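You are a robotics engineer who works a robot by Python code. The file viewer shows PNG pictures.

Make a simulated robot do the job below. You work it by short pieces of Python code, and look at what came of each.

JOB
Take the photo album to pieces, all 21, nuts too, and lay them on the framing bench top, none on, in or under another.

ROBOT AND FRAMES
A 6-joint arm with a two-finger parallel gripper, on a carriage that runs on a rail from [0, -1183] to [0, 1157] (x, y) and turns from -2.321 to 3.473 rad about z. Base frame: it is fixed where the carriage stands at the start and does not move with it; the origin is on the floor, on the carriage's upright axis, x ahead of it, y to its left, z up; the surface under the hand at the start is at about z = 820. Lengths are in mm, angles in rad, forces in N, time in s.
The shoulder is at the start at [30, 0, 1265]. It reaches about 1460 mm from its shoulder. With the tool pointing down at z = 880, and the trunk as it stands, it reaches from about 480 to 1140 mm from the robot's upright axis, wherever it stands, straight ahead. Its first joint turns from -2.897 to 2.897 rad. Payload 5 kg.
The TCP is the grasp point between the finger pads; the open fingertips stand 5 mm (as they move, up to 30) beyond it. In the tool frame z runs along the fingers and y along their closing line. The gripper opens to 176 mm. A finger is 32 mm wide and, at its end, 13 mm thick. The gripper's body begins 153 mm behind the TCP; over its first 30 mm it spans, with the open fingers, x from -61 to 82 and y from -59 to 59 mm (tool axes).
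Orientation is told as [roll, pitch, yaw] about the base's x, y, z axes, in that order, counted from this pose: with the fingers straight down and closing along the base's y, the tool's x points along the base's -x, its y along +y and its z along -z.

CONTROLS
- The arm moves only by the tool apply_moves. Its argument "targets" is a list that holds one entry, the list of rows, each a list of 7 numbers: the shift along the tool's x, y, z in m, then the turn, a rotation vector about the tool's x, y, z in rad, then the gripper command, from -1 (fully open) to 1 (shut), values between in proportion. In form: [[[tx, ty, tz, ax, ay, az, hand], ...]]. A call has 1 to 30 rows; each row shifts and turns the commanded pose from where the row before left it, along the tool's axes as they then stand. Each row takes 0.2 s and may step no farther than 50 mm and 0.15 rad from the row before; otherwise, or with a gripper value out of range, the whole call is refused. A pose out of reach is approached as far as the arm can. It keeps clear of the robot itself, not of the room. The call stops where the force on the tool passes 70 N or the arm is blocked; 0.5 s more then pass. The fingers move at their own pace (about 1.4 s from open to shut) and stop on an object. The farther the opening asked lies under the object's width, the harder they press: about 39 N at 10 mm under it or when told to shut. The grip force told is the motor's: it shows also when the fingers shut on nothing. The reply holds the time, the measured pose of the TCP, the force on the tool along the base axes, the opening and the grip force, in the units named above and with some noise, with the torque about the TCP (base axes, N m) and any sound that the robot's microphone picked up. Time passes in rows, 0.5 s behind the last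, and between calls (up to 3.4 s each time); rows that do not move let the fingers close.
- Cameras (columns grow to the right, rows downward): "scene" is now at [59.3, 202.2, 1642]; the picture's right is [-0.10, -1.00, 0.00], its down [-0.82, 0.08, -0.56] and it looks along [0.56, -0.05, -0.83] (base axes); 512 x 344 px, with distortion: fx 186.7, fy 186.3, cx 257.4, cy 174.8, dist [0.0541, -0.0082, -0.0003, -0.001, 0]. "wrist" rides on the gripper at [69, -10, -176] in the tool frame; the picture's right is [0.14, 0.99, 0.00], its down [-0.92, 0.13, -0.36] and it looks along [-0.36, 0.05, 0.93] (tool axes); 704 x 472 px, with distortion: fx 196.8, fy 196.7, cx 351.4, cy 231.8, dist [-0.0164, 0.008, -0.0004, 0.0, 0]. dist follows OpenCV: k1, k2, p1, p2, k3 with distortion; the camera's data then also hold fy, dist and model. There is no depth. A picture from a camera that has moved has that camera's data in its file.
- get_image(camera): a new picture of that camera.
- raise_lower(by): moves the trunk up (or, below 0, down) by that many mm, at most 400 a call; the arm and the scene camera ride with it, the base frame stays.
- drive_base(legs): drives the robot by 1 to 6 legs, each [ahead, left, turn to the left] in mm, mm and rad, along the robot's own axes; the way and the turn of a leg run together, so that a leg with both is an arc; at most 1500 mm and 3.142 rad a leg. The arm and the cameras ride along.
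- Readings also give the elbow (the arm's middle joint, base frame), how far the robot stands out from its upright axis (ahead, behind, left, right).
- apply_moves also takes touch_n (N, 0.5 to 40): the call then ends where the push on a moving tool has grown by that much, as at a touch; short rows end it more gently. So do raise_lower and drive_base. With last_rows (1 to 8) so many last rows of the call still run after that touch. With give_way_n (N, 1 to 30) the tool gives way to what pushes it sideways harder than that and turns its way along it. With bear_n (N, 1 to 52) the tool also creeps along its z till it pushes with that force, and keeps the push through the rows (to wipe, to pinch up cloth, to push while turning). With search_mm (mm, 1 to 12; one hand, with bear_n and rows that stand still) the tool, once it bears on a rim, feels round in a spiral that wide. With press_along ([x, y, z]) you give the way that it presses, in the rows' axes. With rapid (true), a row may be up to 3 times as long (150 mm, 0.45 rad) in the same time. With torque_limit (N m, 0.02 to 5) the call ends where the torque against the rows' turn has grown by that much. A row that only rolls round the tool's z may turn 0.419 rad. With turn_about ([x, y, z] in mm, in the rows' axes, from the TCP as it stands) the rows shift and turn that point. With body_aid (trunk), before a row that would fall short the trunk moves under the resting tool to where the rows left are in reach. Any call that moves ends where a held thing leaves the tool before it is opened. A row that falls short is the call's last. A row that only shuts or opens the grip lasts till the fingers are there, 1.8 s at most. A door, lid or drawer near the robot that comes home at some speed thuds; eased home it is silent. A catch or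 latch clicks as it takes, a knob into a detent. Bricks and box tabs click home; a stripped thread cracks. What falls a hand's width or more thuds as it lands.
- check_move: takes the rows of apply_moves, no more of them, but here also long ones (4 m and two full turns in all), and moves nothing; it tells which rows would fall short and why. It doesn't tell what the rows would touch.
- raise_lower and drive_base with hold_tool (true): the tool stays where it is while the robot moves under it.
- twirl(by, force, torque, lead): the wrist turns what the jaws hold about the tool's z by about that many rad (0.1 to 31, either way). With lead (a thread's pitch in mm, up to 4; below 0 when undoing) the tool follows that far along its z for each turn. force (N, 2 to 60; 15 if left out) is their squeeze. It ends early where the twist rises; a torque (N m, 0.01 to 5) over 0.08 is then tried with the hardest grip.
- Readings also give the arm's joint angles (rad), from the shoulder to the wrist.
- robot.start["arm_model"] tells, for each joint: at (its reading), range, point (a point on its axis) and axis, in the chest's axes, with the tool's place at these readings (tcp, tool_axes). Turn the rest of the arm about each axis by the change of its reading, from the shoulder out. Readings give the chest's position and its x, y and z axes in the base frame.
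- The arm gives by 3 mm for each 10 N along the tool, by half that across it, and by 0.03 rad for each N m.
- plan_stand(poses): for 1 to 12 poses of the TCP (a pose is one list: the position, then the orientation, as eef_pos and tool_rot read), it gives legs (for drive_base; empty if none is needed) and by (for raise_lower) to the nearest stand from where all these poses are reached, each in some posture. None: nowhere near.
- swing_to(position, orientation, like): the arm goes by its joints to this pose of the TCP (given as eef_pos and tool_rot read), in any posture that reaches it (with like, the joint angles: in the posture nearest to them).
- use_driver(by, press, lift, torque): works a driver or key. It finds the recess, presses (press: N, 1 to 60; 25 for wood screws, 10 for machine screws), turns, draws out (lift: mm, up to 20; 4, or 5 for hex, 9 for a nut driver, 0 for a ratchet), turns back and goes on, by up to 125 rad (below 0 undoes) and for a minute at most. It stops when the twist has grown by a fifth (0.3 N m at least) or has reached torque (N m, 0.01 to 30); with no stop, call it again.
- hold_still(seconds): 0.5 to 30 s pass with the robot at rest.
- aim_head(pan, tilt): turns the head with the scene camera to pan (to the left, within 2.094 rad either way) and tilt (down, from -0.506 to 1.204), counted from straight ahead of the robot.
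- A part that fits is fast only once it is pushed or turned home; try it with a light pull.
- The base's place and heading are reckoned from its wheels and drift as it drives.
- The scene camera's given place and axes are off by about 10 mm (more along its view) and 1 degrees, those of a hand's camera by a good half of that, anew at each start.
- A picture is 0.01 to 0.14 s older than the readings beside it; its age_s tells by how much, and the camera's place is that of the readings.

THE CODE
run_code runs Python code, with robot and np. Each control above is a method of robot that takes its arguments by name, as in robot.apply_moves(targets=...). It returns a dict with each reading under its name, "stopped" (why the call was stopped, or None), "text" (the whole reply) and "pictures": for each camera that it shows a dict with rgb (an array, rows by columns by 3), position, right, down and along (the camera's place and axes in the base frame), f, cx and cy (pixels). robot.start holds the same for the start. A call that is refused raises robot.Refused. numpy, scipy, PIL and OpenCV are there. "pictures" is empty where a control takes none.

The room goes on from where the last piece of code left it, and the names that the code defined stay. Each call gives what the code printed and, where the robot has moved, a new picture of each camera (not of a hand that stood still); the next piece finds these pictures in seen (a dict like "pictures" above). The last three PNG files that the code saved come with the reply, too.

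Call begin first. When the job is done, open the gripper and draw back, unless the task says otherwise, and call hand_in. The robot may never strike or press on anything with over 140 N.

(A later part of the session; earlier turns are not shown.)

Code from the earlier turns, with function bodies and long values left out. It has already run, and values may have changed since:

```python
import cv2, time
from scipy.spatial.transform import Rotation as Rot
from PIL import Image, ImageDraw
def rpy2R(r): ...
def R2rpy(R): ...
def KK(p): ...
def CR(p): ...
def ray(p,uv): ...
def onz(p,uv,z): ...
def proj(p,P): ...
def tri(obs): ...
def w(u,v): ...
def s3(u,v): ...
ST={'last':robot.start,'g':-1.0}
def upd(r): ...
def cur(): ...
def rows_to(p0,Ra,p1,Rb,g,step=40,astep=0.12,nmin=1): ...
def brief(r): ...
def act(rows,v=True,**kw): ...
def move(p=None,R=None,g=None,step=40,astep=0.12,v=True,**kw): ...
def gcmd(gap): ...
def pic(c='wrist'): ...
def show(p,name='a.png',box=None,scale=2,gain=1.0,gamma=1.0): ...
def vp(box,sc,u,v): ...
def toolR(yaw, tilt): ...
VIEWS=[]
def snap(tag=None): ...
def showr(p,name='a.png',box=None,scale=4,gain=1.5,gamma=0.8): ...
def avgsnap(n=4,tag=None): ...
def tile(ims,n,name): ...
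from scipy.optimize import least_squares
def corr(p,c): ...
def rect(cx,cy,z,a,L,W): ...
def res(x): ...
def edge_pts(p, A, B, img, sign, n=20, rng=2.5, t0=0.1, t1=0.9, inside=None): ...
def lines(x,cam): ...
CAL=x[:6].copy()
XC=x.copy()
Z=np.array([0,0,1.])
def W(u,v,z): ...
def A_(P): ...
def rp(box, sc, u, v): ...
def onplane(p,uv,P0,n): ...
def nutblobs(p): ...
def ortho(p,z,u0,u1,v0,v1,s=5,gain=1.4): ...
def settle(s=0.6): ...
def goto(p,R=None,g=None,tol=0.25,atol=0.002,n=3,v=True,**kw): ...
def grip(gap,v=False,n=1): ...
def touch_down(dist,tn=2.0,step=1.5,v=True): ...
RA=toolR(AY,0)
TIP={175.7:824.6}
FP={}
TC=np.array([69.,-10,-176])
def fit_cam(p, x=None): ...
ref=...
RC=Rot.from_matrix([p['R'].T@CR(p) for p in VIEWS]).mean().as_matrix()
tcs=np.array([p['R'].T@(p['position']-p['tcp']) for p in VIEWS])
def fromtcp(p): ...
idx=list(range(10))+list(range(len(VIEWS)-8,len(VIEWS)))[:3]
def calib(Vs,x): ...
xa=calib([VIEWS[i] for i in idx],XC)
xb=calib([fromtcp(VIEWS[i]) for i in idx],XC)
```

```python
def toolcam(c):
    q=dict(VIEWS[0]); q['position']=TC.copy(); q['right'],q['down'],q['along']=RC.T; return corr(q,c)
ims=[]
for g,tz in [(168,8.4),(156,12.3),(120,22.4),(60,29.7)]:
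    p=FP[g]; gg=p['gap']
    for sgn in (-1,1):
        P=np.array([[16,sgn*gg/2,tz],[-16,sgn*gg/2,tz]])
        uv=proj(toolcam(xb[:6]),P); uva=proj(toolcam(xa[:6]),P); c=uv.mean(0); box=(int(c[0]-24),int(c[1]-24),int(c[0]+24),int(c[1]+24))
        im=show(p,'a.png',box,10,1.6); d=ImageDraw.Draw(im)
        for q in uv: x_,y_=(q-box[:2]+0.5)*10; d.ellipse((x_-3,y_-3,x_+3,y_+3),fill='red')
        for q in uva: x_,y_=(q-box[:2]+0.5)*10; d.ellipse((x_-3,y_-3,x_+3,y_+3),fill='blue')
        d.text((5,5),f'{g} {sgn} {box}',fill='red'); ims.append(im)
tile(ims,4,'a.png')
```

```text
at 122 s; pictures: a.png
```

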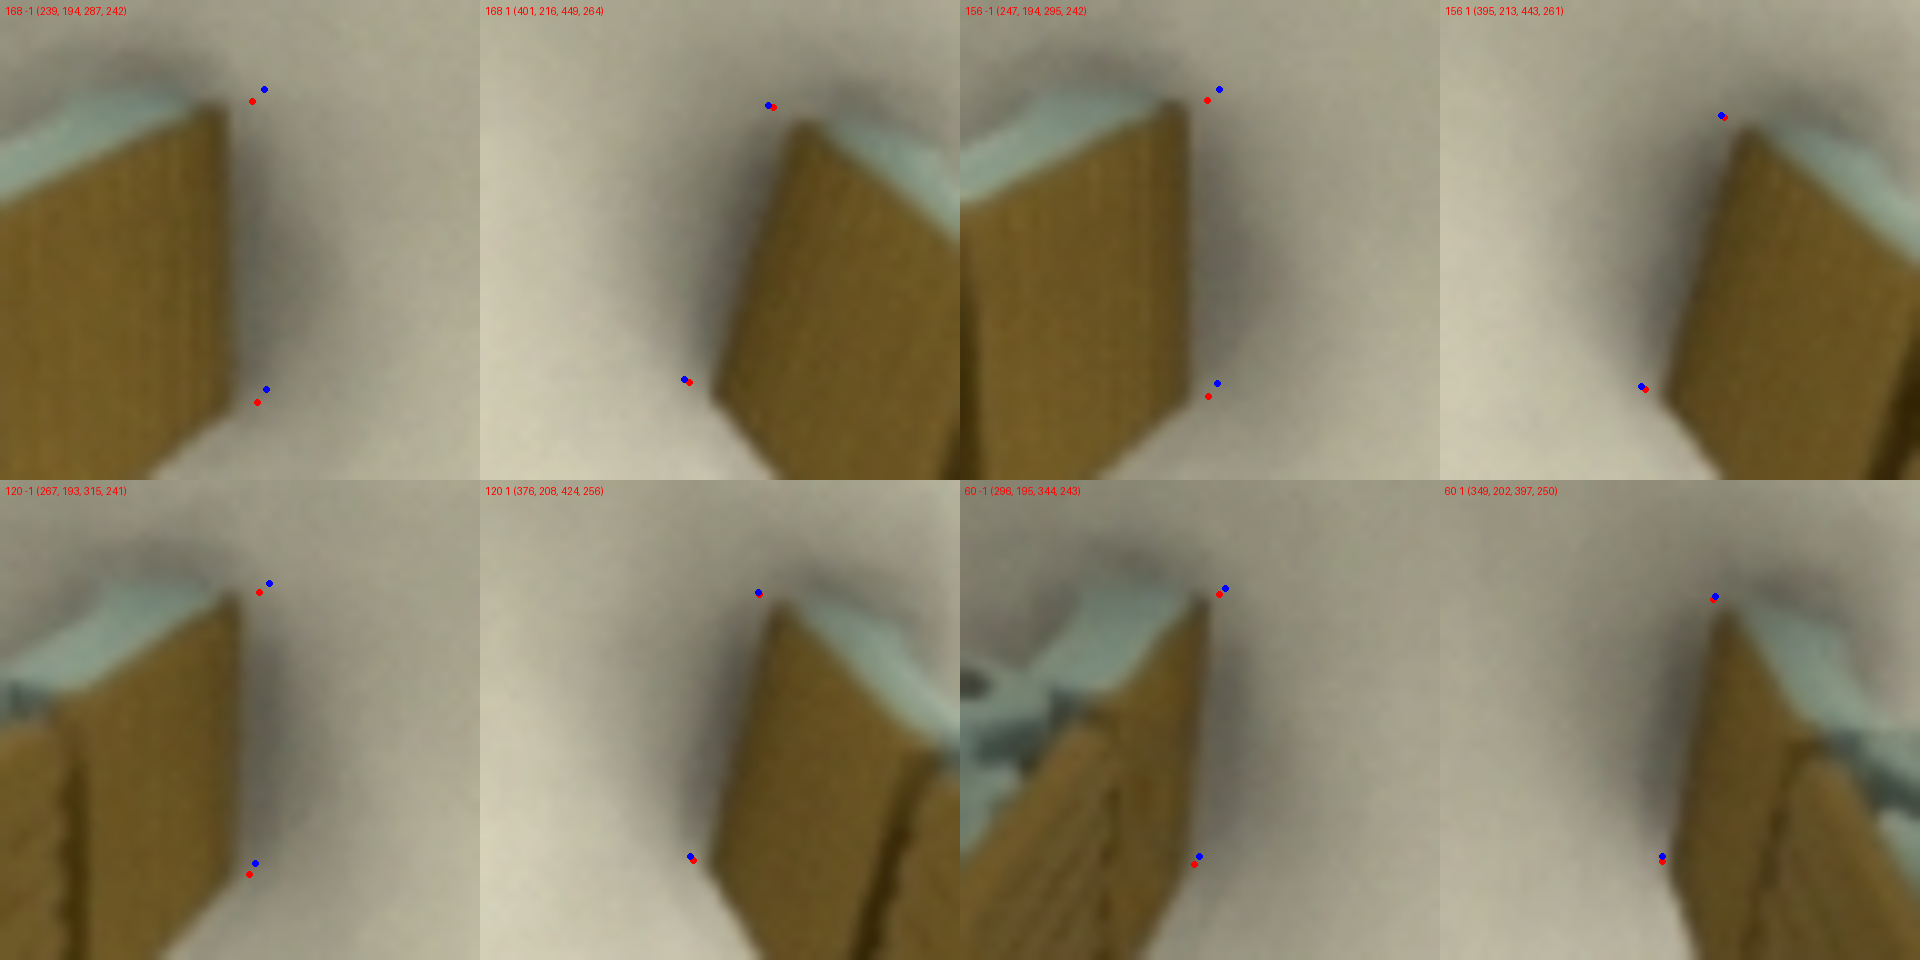

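```python
AY=0.909; U=np.array([np.cos(AY),np.sin(AY),0]); V=np.array([np.sin(AY),-np.cos(AY),0]); C0=np.array([601.6,421.1,0]); RA=toolR(AY,0)
move(W(0,-40,950),RA,v=False); grip(34)
goto(W(0,-50,920),RA,n=1)
for i in range(3):
    r=touch_down(15,tn=2.5,step=0.7,v=False); z1=r['eef_pos'][2]; r=settle(); print(z1,r['eef_pos'],r['force'],r['finger_gap'])
    if i==2: p=avgsnap(2,'tc')
    move(cur()[0]+Z*4,v=False)
move(W(0,-50,950),RA,v=False)
```

```text
t 126.7 pos [560.4, 451.0, 918.1] rot [-0.008, -0.004, 0.908] F [0.1, 0.0, 0.2] T [-0.01, 0.02, 0.0] gap 34.5 ff 0.0 stop None
910.5 [560.8, 451.4, 909.7] [-0.2, 0.0, -0.1] 34.5
910.7 [561.5, 451.7, 910.7] [-0.7, -0.5, 1.2] 34.5
910.8 [559.9, 452.0, 910.7] [0.3, -1.0, -0.8] 34.5
at 139 s; pictures: scene, wrist
```

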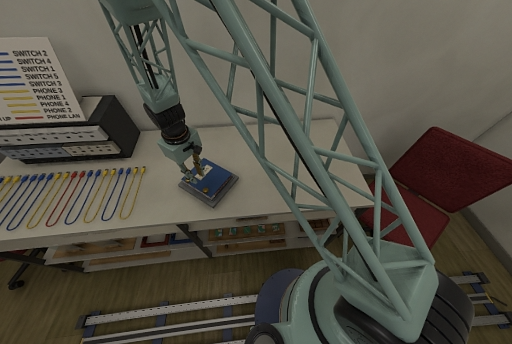

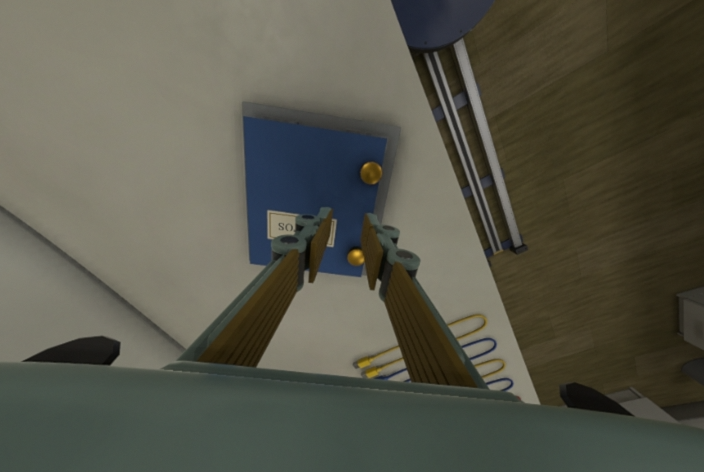

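```python
CAL=xb[:6].copy()
def cam(p): return corr(fromtcp(p),CAL)
def look(n=2,tag=None):
    settle(); return cam(avgsnap(n,tag))
def grid(im,u0,u1,v0,v1,s,st=10):
    d=ImageDraw.Draw(im)
    for u in range(int(np.ceil(u0/st))*st,int(u1),st): d.line((s*(u-u0),0,s*(u-u0),8),fill='red'); d.text((s*(u-u0)+2,8),str(u),fill='red')
    for v in range(int(np.ceil(v0/st))*st,int(v1),st): d.line((0,s*(v-v0),8,s*(v-v0)),fill='red'); d.text((10,s*(v-v0)-5),str(v),fill='red')
    return im
def og(p,z,u0,u1,v0,v1,s=5,gain=1.4,st=10): return grid(ortho(p,z,u0,u1,v0,v1,s,gain),u0,u1,v0,v1,s,st)
def circ(im,u,v,r,u0,v0,s,col='red'):
    ImageDraw.Draw(im).ellipse((s*(u-r-u0),s*(v-r-v0),s*(u+r-u0),s*(v+r-v0)),outline=col); return im
grip(44)
ims=[]
for dy in (0,-1.57):
    goto(W(-55.7,-68.5,935),toolR(AY+dy,0),n=1)
    p=look(); print(A_(p['tcp']))
    im=og(p,893,-85,85,-95,-40,8); circ(im,-55.7,-68.5,12.5,-85,-95,8); circ(im,55.7,-68.5,12.5,-85,-95,8); ims.append(im)
im=og(cam([q for q in VIEWS if q['tag']=='tc'][0]),893,-85,85,-95,-40,8); circ(im,-55.7,-68.5,12.5,-85,-95,8); circ(im,55.7,-68.5,12.5,-85,-95,8); ims.append(im)
tile(ims,1,'a.png')
```

```text
t 142.0 pos [514.2, 420.3, 935.6] rot [-0.001, 0.0, 0.905] F [-0.6, -0.2, -0.2] T [0.03, 0.01, -0.01] gap 44.3 ff 0.1 stop None
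[-54.28 -68.38 935.6 ]
t 147.5 pos [513.0, 418.6, 935.4] rot [0.001, -0.001, -0.666] F [-0.1, 0.4, -0.5] T [-0.02, -0.01, -0.01] gap 44.3 ff 0.1 stop None
[-56.42 -68.36 935.4 ]
at 148 s; pictures: scene, wrist, a.png
```

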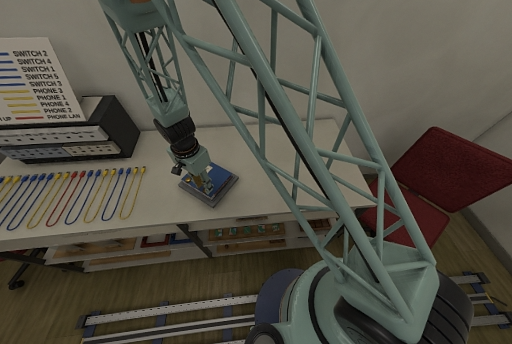

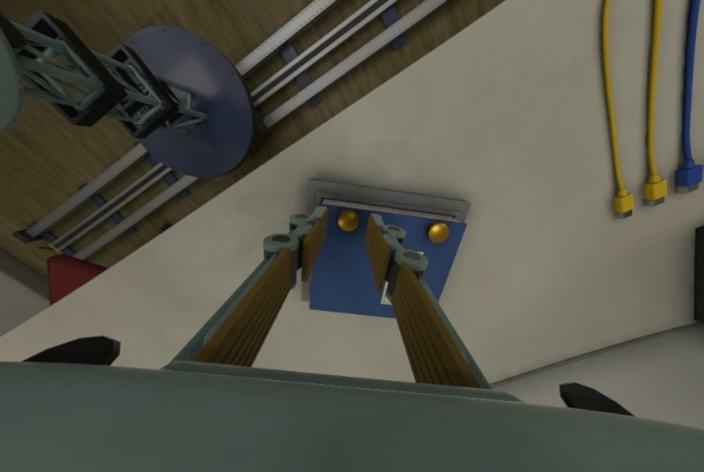

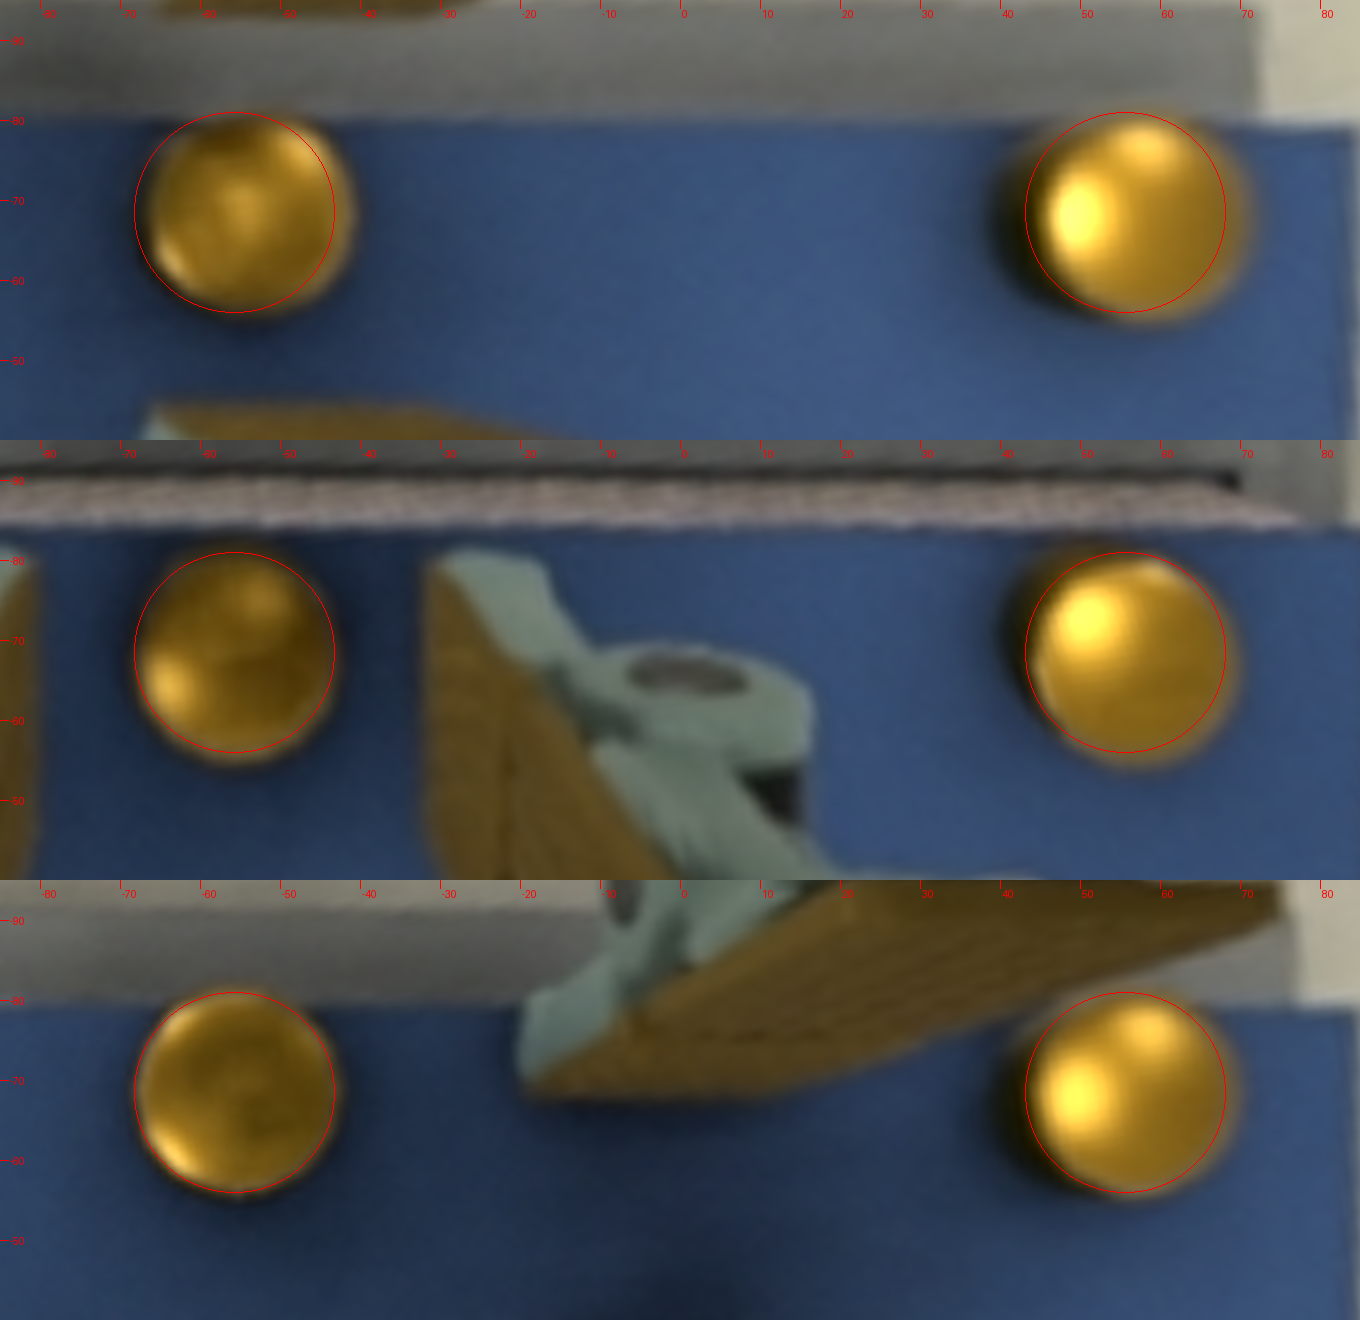

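```python
RN=toolR(AY-1.57,0)
goto(W(-55.4,-68.3,920),RN,n=1)
r=touch_down(cur()[0][2]-913.5,tn=4,step=2)
r=grip(22,v=True); r=settle(1); brief(r); print(A_(r['eef_pos']), np.array(r['force'])@np.c_[U,V,Z]); print(r['text'])
```

```text
t 150.5 pos [514.2, 419.9, 919.5] rot [-0.006, 0.006, -0.658] F [0.0, -0.6, -0.4] T [-0.02, -0.03, 0.03] gap 44.3 ff 0.0 stop None
t 151.4 pos [513.8, 420.8, 913.3] rot [-0.006, 0.006, -0.658] F [0.3, -1.1, -0.6] T [-0.04, 0.01, 0.0] gap 44.3 ff 0.0 stop None
t 152.2 pos [513.6, 420.7, 913.6] rot [-0.006, 0.006, -0.658] F [-0.4, -0.4, 0.2] T [-0.01, -0.01, 0.01] gap 25.1 ff 8.6 stop None
t 153.2 pos [513.6, 420.7, 913.6] rot [-0.006, 0.006, -0.658] F [0.2, 0.5, -0.2] T [-0.04, 0.04, 0.0] gap 25.1 ff 9.0 stop None
[-54.39 -69.18 913.6 ] [ 0.52 -0.15 -0.2 ]
t: 153.2
eef_pos: [513.6, 420.7, 913.6]
tool_rot: [-0.006, 0.006, -0.658]
force: [0.2, 0.5, -0.2]
mean force: [0.06, 0.23, 0.23]
wrist_torque: [-0.04, 0.04, 0.0]
finger_gap: 25.1
finger_force: 9.0
joint angles: [-0.712, 0.784, 0.0, 2.126, 0.026, 0.241, 1.344]
elbow: [399.9, 319.7, 1693.3]
trunk travel left (down, up): [-232.0, 118.0]
robot x, y, heading: [-2.4, -0.3, 0.005]
stands out: [585.0, 247.0, 1387.0, 1413.0]
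chest position: [-0.3, 1.0, 1265.1]
chest axes: [[1.0, 0.0, 0.0], [0.0, 1.0, 0.0], [0.0, 0.0, 1.0]]
head pan, tilt: [-0.098, 0.974]
at 153 s; pictures: scene, wrist
```

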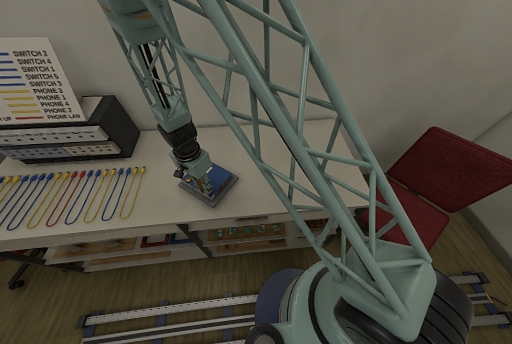

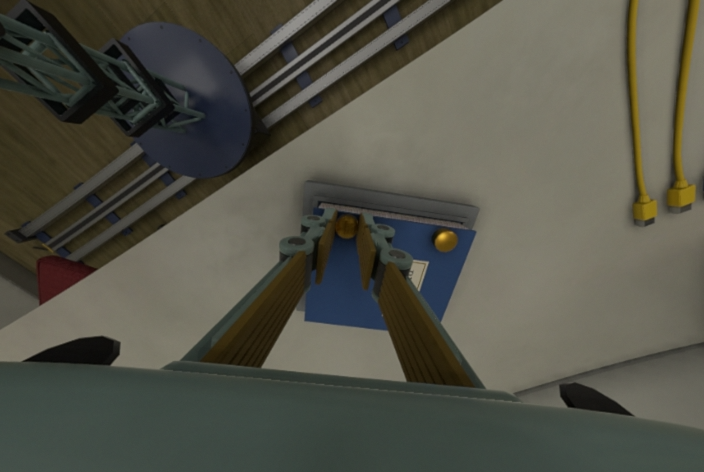

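```python
r=upd(robot.twirl(by=-6.3,force=25,lead=-1.25)); print(r['text'])
p=look(); show(p,'a.png',(270,160,490,330),5,1.6)
```

```text
t: 183.5
eef_pos: [513.7, 419.8, 913.6]
tool_rot: [0.005, -0.008, 2.491]
force: [-0.1, -0.2, -0.1]
mean force: [0.05, 0.05, -0.08]
wrist_torque: [-0.02, 0.0, 0.01]
finger_gap: 37.8
finger_force: 0.0
joint angles: [-0.712, 0.782, 0.0, 2.128, 0.026, 0.239, -1.805]
elbow: [399.9, 319.7, 1693.3]
trunk travel left (down, up): [-232.0, 118.0]
robot x, y, heading: [-2.4, -0.3, 0.005]
stands out: [597.0, 247.0, 1387.0, 1413.0]
chest position: [-0.3, 1.0, 1265.1]
chest axes: [[1.0, 0.0, 0.0], [0.0, 1.0, 0.0], [0.0, 0.0, 1.0]]
head pan, tilt: [-0.098, 0.974]
fingers rolled: -6.301
strokes: 4
at 184 s; pictures: scene, wrist, a.png
```

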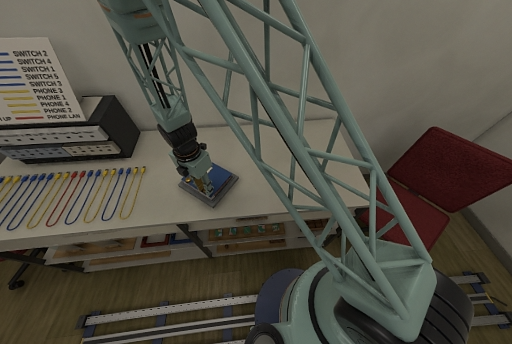

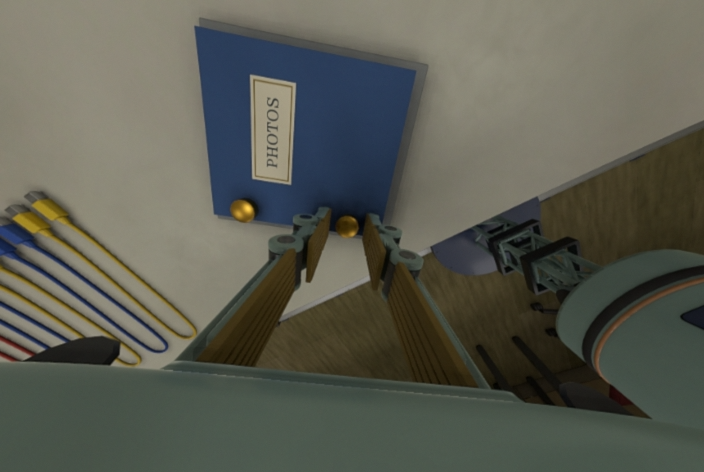

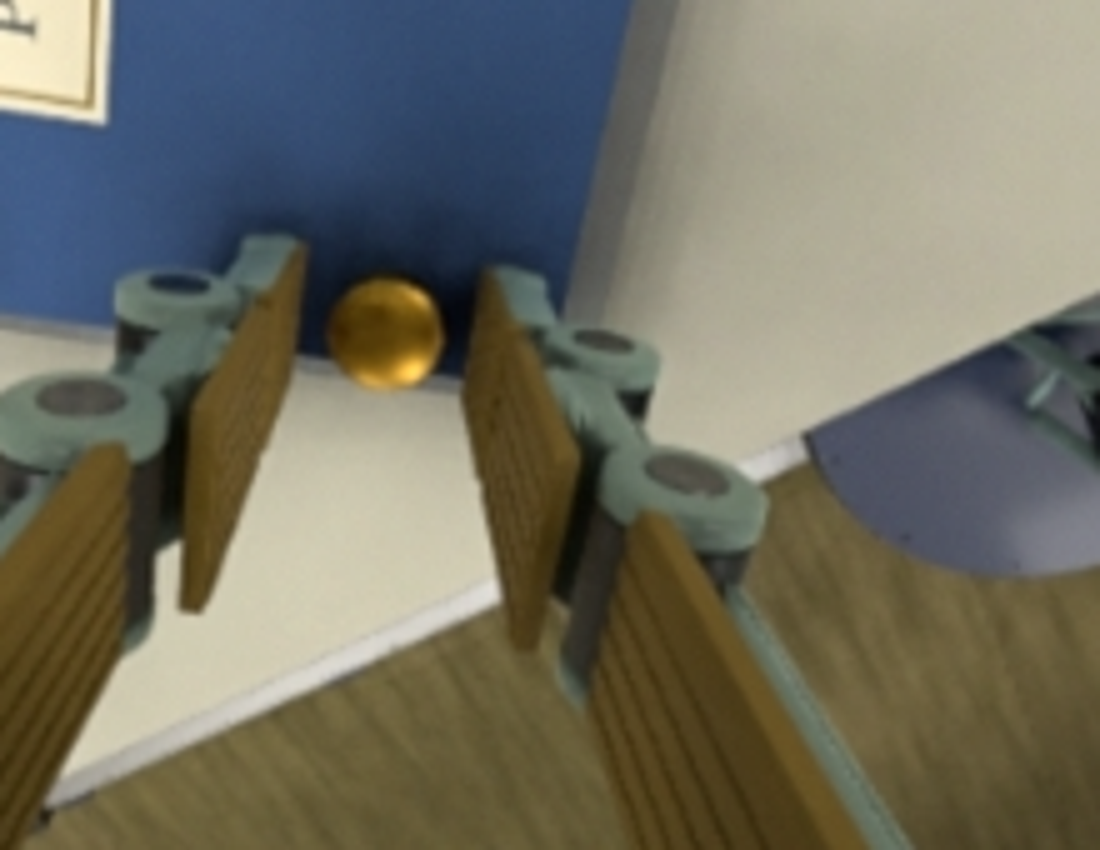

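```python
ST['g']=gcmd(37.8)
r=upd(robot.twirl(by=-19,force=25,lead=-1.25)); print(r['text'])
p=look(); show(p,'a.png',(270,160,490,330),5,1.6)
```

```text
t: 251.2
eef_pos: [513.6, 419.3, 917.8]
tool_rot: [0.016, -0.015, -2.908]
force: [0.2, -0.4, 0.6]
mean force: [-0.17, 0.22, 0.07]
wrist_torque: [0.01, -0.02, 0.0]
finger_gap: 37.3
finger_force: 0.1
joint angles: [-0.719, 0.78, 0.0, 2.117, -0.028, 0.265, -2.63]
elbow: [397.3, 323.4, 1695.7]
trunk travel left (down, up): [-232.0, 118.0]
robot x, y, heading: [-2.4, -0.3, 0.005]
stands out: [602.0, 247.0, 1387.0, 1413.0]
chest position: [-0.3, 1.0, 1265.1]
chest axes: [[1.0, 0.0, 0.0], [0.0, 1.0, 0.0], [0.0, 0.0, 1.0]]
head pan, tilt: [-0.098, 0.974]
fingers rolled: -16.581
strokes: 6
at 252 s; pictures: scene, wrist, a.png
```

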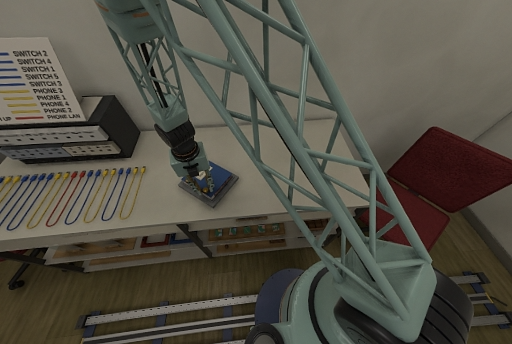

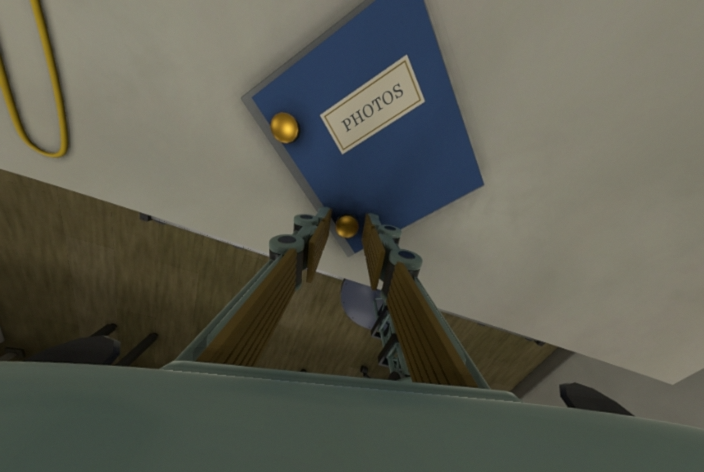

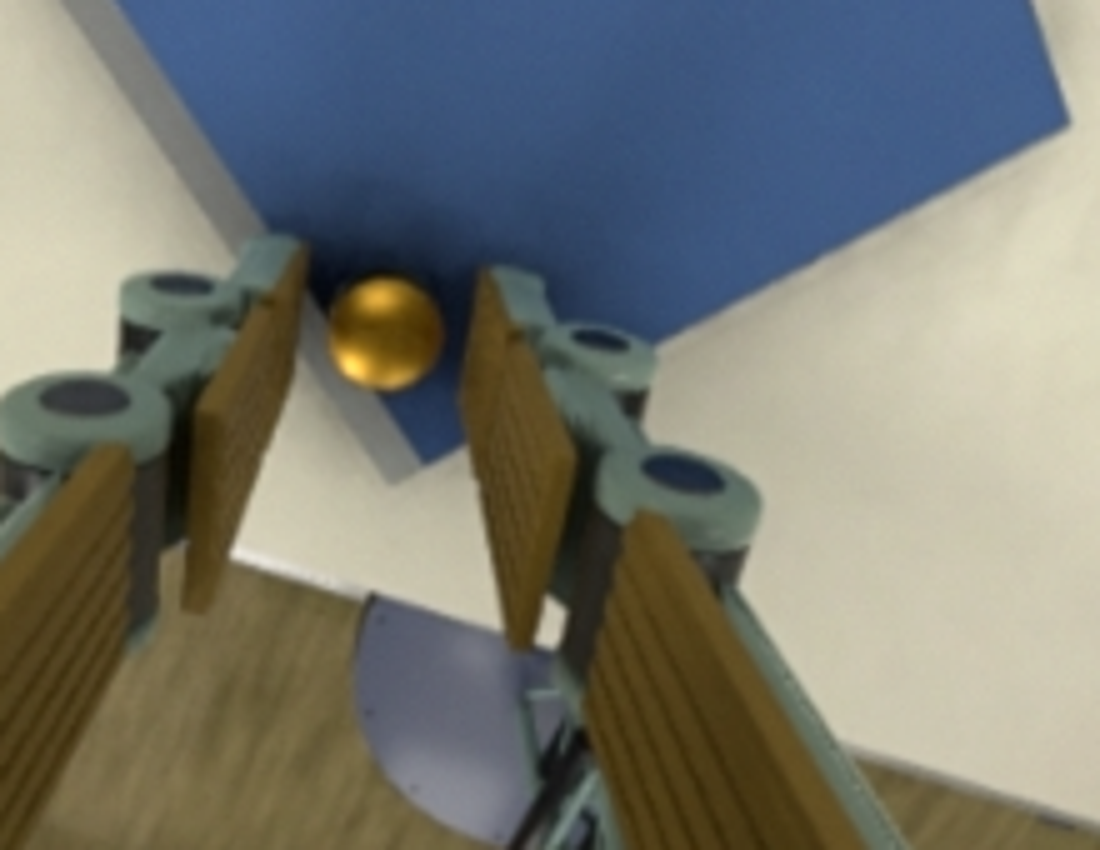

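```python
ST['g']=gcmd(37.5)
goto(W(-55.2,-68.5,917.5),toolR(AY,0),n=1,astep=0.14)
r=upd(robot.twirl(by=-19,force=25,lead=-1.25)); print(r['text'])
p=look(); show(p,'a.png',(270,160,490,330),5,1.6)
```

```text
t 257.5 pos [513.7, 418.3, 917.3] rot [0.002, 0.0, 0.908] F [0.4, -0.5, 0.0] T [0.01, 0.02, -0.03] gap 37.3 ff 0.1 stop None
t: 290.1
eef_pos: [514.2, 419.3, 922.9]
tool_rot: [-0.004, -0.001, -2.927]
force: [-0.1, -0.4, -0.8]
wrist_torque: [0.01, -0.03, -0.02]
finger_gap: 24.6
finger_force: 38.7
joint angles: [-0.712, 0.768, 0.0, 2.131, 0.016, 0.244, -2.658]
elbow: [396.2, 316.9, 1700.0]
trunk travel left (down, up): [-232.0, 118.0]
robot x, y, heading: [-2.4, -0.3, 0.005]
stands out: [601.0, 247.0, 1387.0, 1413.0]
chest position: [-0.3, 1.0, 1265.1]
chest axes: [[1.0, 0.0, 0.0], [0.0, 1.0, 0.0], [0.0, 0.0, 1.0]]
head pan, tilt: [-0.098, 0.974]
fingers rolled: -8.727
strokes: 4
stopped: it has come off its thread and is still held
at 291 s; pictures: scene, wrist, a.png
```

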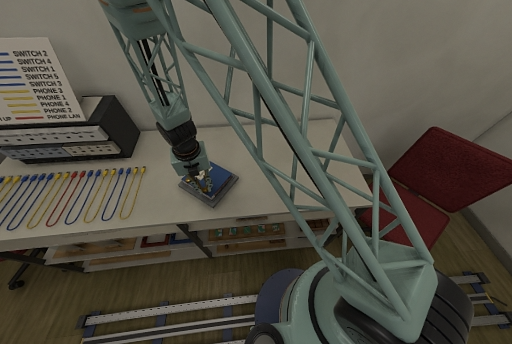

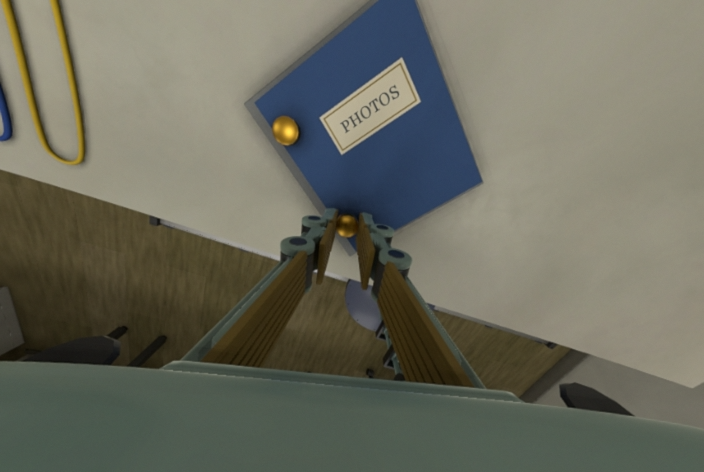

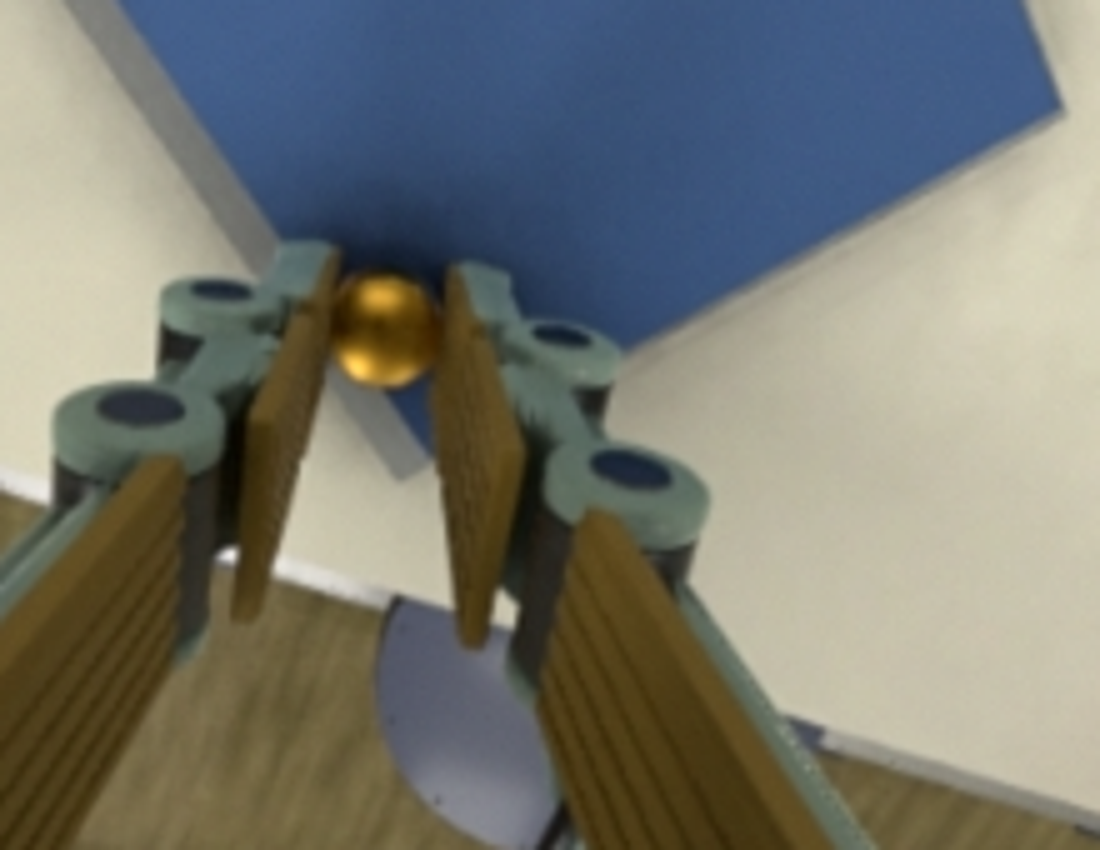

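```python
ST['g']=gcmd(12)
r=move(cur()[0]+Z*20,step=4,touch_n=6)
r=move(cur()[0]+Z*20,toolR(AY+1.0,0),astep=0.14,v=False)
r=move([540,670,950],toolR(AY,0),step=25,astep=0.12)
p=look(); show(p,'a.png',(150,60,450,260),4,1.5)
goto([540,670,866],toolR(AY,0),n=1,step=20)
r=touch_down(20,tn=2.5,step=1.0)
```

```text
t 292.2 pos [514.8, 419.1, 945.8] rot [-0.004, -0.001, -2.927] F [0.6, 0.0, -1.3] T [0.05, 0.02, 0.0] gap 24.6 ff 38.1 stop None
t 297.3 pos [538.1, 670.5, 949.7] rot [0.001, 0.008, 0.912] F [0.1, 0.7, 0.1] T [-0.03, 0.01, 0.0] gap 24.6 ff 38.1 stop None
t 301.2 pos [540.7, 669.7, 864.4] rot [-0.007, 0.001, 0.913] F [0.2, 0.6, -0.8] T [0.0, -0.01, -0.03] gap 24.6 ff 38.7 stop None
t 305.0 pos [538.8, 671.5, 851.8] rot [-0.007, 0.001, 0.913] F [0.9, -0.1, 0.4] T [0.0, 0.03, -0.02] gap 24.6 ff 38.6 stop stopped in row 17: the force on the tool changed by as much as was asked; the commanded pose now lies on the row's line, as far along as the tool got
at 305 s; pictures: scene, wrist, a.png
```

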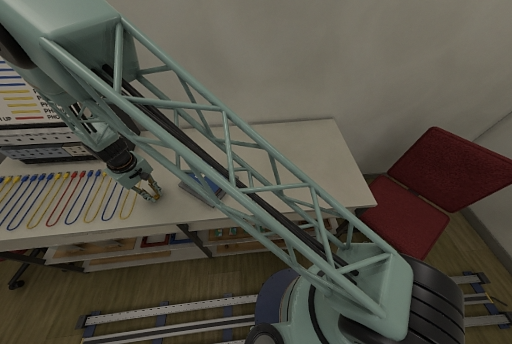

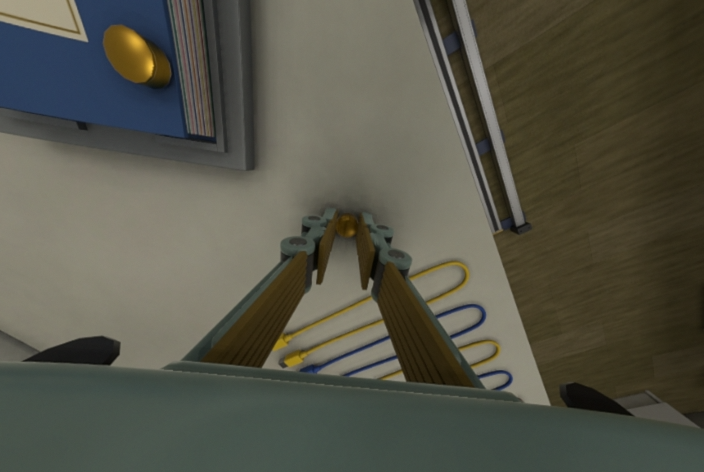

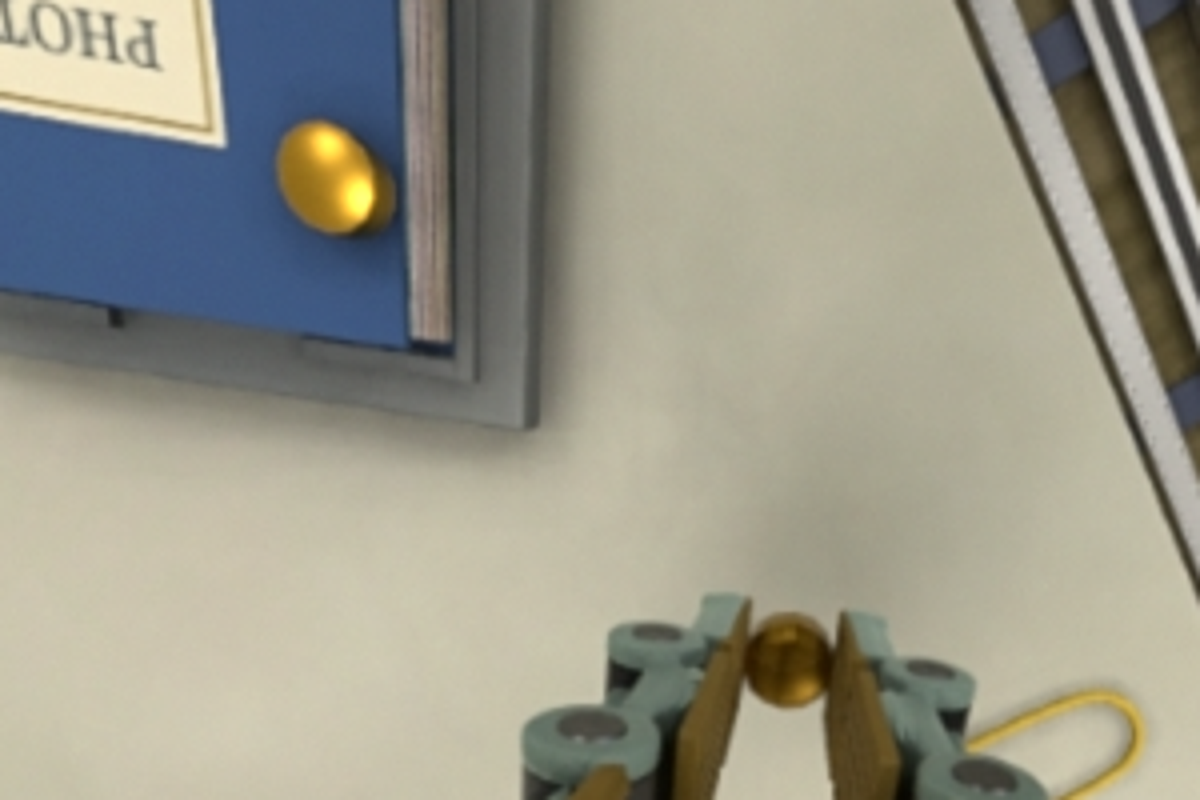

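```python
grip(42); move(cur()[0]+Z*20,step=10,v=False); move([540,670,950],v=False)
goto(W(55.7,-68.3,935),toolR(AY,0),n=1)
p=look(); print(A_(p['tcp'])); ims=[]
im=og(p,894.5,-85,85,-95,-40,8); circ(im,-55.7,-68.5,12.5,-85,-95,8); circ(im,55.7,-68.5,12.5,-85,-95,8); ims.append(im)
goto(W(55.7,-68.3,935),RN,n=1)
p=look(); print(A_(p['tcp']))
im=og(p,894.5,-85,85,-95,-40,8); circ(im,-55.7,-68.5,12.5,-85,-95,8); circ(im,55.7,-68.5,12.5,-85,-95,8); ims.append(im)
tile(ims,1,'a.png')
```

```text
t 310.7 pos [582.4, 506.4, 935.4] rot [-0.002, 0.003, 0.903] F [-0.1, -0.8, -0.2] T [0.0, 0.03, -0.01] gap 42.7 ff 0.1 stop None
[ 55.49 -67.57 935.4 ]
t 316.1 pos [581.9, 507.1, 935.0] rot [0.0, 0.001, -0.659] F [0.6, 0.2, -0.1] T [0.01, 0.02, 0.01] gap 42.7 ff 0.1 stop None
[ 55.74 -68.39 935.  ]
at 317 s; pictures: scene, wrist, a.png
```

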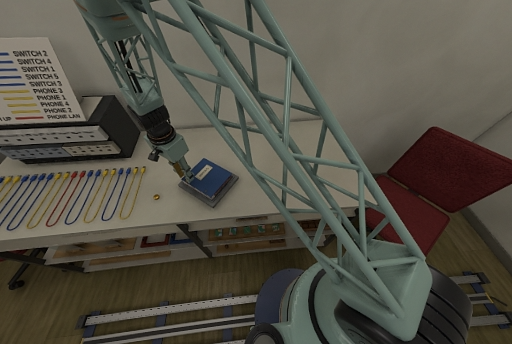

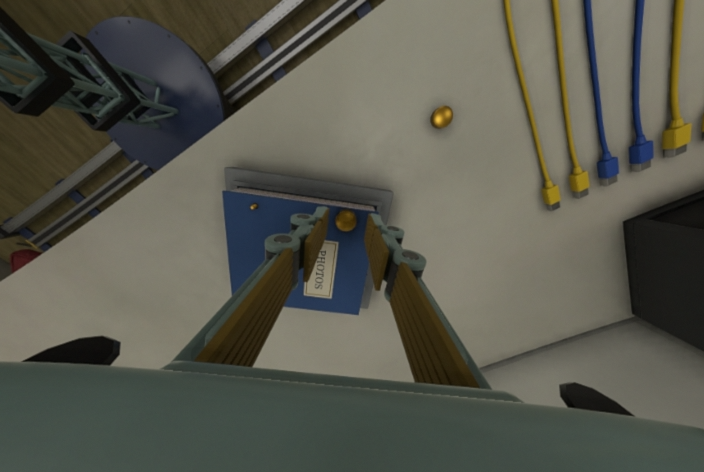

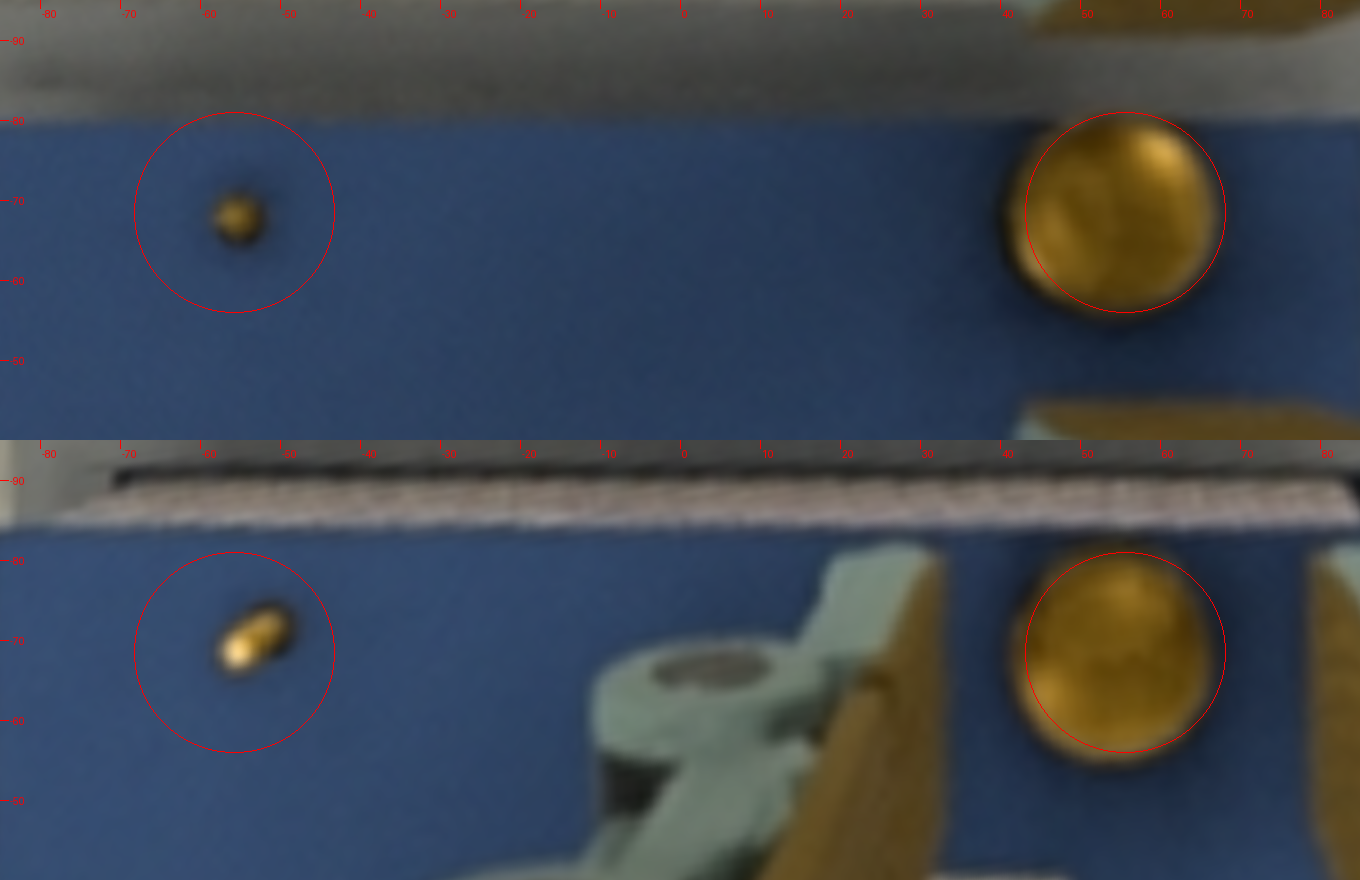

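```python
goto(W(54.3,-68.1,920),RN,n=1)
r=touch_down(cur()[0][2]-913.5,tn=4,step=2)
r=grip(22); r=settle(1); brief(r); print(A_(r['eef_pos']), np.array(r['mean force'])@np.c_[U,V,Z])
if np.linalg.norm(r['mean force'])<5:
    r=upd(robot.twirl(by=-19,force=25,lead=-1.25)); print(r['text'])
```

```text
t 319.0 pos [580.5, 507.4, 919.8] rot [0.0, 0.001, -0.659] F [-0.3, 0.2, 1.0] T [-0.01, -0.02, -0.01] gap 42.7 ff 0.1 stop None
t 320.2 pos [583.1, 507.3, 913.9] rot [-0.002, 0.001, -0.659] F [0.0, 0.5, 0.2] T [0.02, 0.04, -0.01] gap 42.7 ff 0.1 stop None
t 321.9 pos [582.9, 507.1, 913.9] rot [-0.002, 0.001, -0.659] F [0.5, -0.7, 0.3] T [-0.03, -0.02, 0.0] gap 25.3 ff 8.6 stop None
[ 56.35 -67.6  913.9 ] [-0.76  0.1   0.  ]
t: 390.7
eef_pos: [581.0, 505.7, 916.4]
tool_rot: [-0.006, 0.009, -2.915]
force: [0.3, -0.3, 0.0]
mean force: [0.04, -0.07, -0.01]
wrist_torque: [-0.03, 0.02, 0.01]
finger_gap: 38.4
finger_force: 0.0
joint angles: [-0.744, 0.845, 0.0, 1.885, 0.003, 0.403, -2.63]
elbow: [411.3, 349.6, 1661.8]
trunk travel left (down, up): [-232.0, 118.0]
robot x, y, heading: [-2.4, -0.3, 0.005]
stands out: [666.0, 247.0, 1387.0, 1413.0]
chest position: [-0.3, 1.0, 1265.1]
chest axes: [[1.0, 0.0, 0.0], [0.0, 1.0, 0.0], [0.0, 0.0, 1.0]]
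head pan, tilt: [-0.098, 0.974]
fingers rolled: -16.598
strokes: 7
at 391 s; pictures: scene, wrist
```

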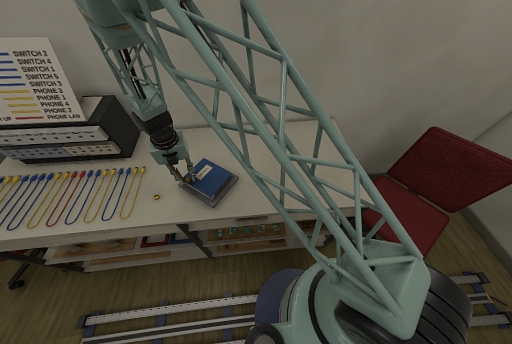

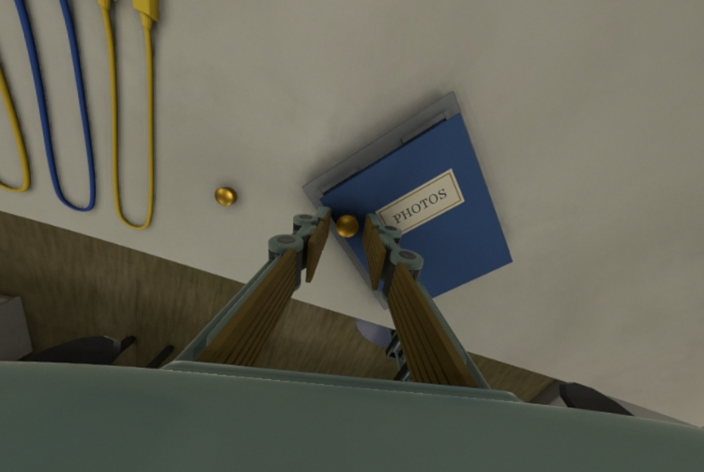

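```python
ST['g']=gcmd(38.4)
goto(W(54.6,-68.1,916.6),toolR(AY,0),n=1,astep=0.14)
r=upd(robot.twirl(by=-19,force=25,lead=-1.25)); print(r['text'])
p=look(); show(p,'a.png',(270,160,490,330),5,1.6)
```

```text
t 396.5 pos [581.4, 505.4, 916.1] rot [0.0, 0.001, 0.909] F [-0.4, -0.3, -0.9] T [-0.02, -0.02, -0.02] gap 37.8 ff 0.0 stop None
t: 442.4
eef_pos: [582.3, 507.2, 922.6]
tool_rot: [0.005, 0.002, -2.932]
force: [0.2, 0.5, 0.5]
wrist_torque: [-0.04, 0.02, -0.03]
finger_gap: 24.2
finger_force: 38.1
joint angles: [-0.747, 0.84, 0.0, 1.874, -0.012, 0.428, -2.592]
elbow: [408.4, 349.6, 1667.6]
trunk travel left (down, up): [-232.0, 118.0]
robot x, y, heading: [-2.4, -0.3, 0.005]
stands out: [668.0, 247.0, 1387.0, 1413.0]
chest position: [-0.3, 1.0, 1265.1]
chest axes: [[1.0, 0.0, 0.0], [0.0, 1.0, 0.0], [0.0, 0.0, 1.0]]
head pan, tilt: [-0.098, 0.974]
fingers rolled: -11.868
strokes: 5
stopped: it has come off its thread and is still held
at 443 s; pictures: scene, wrist, a.png
```

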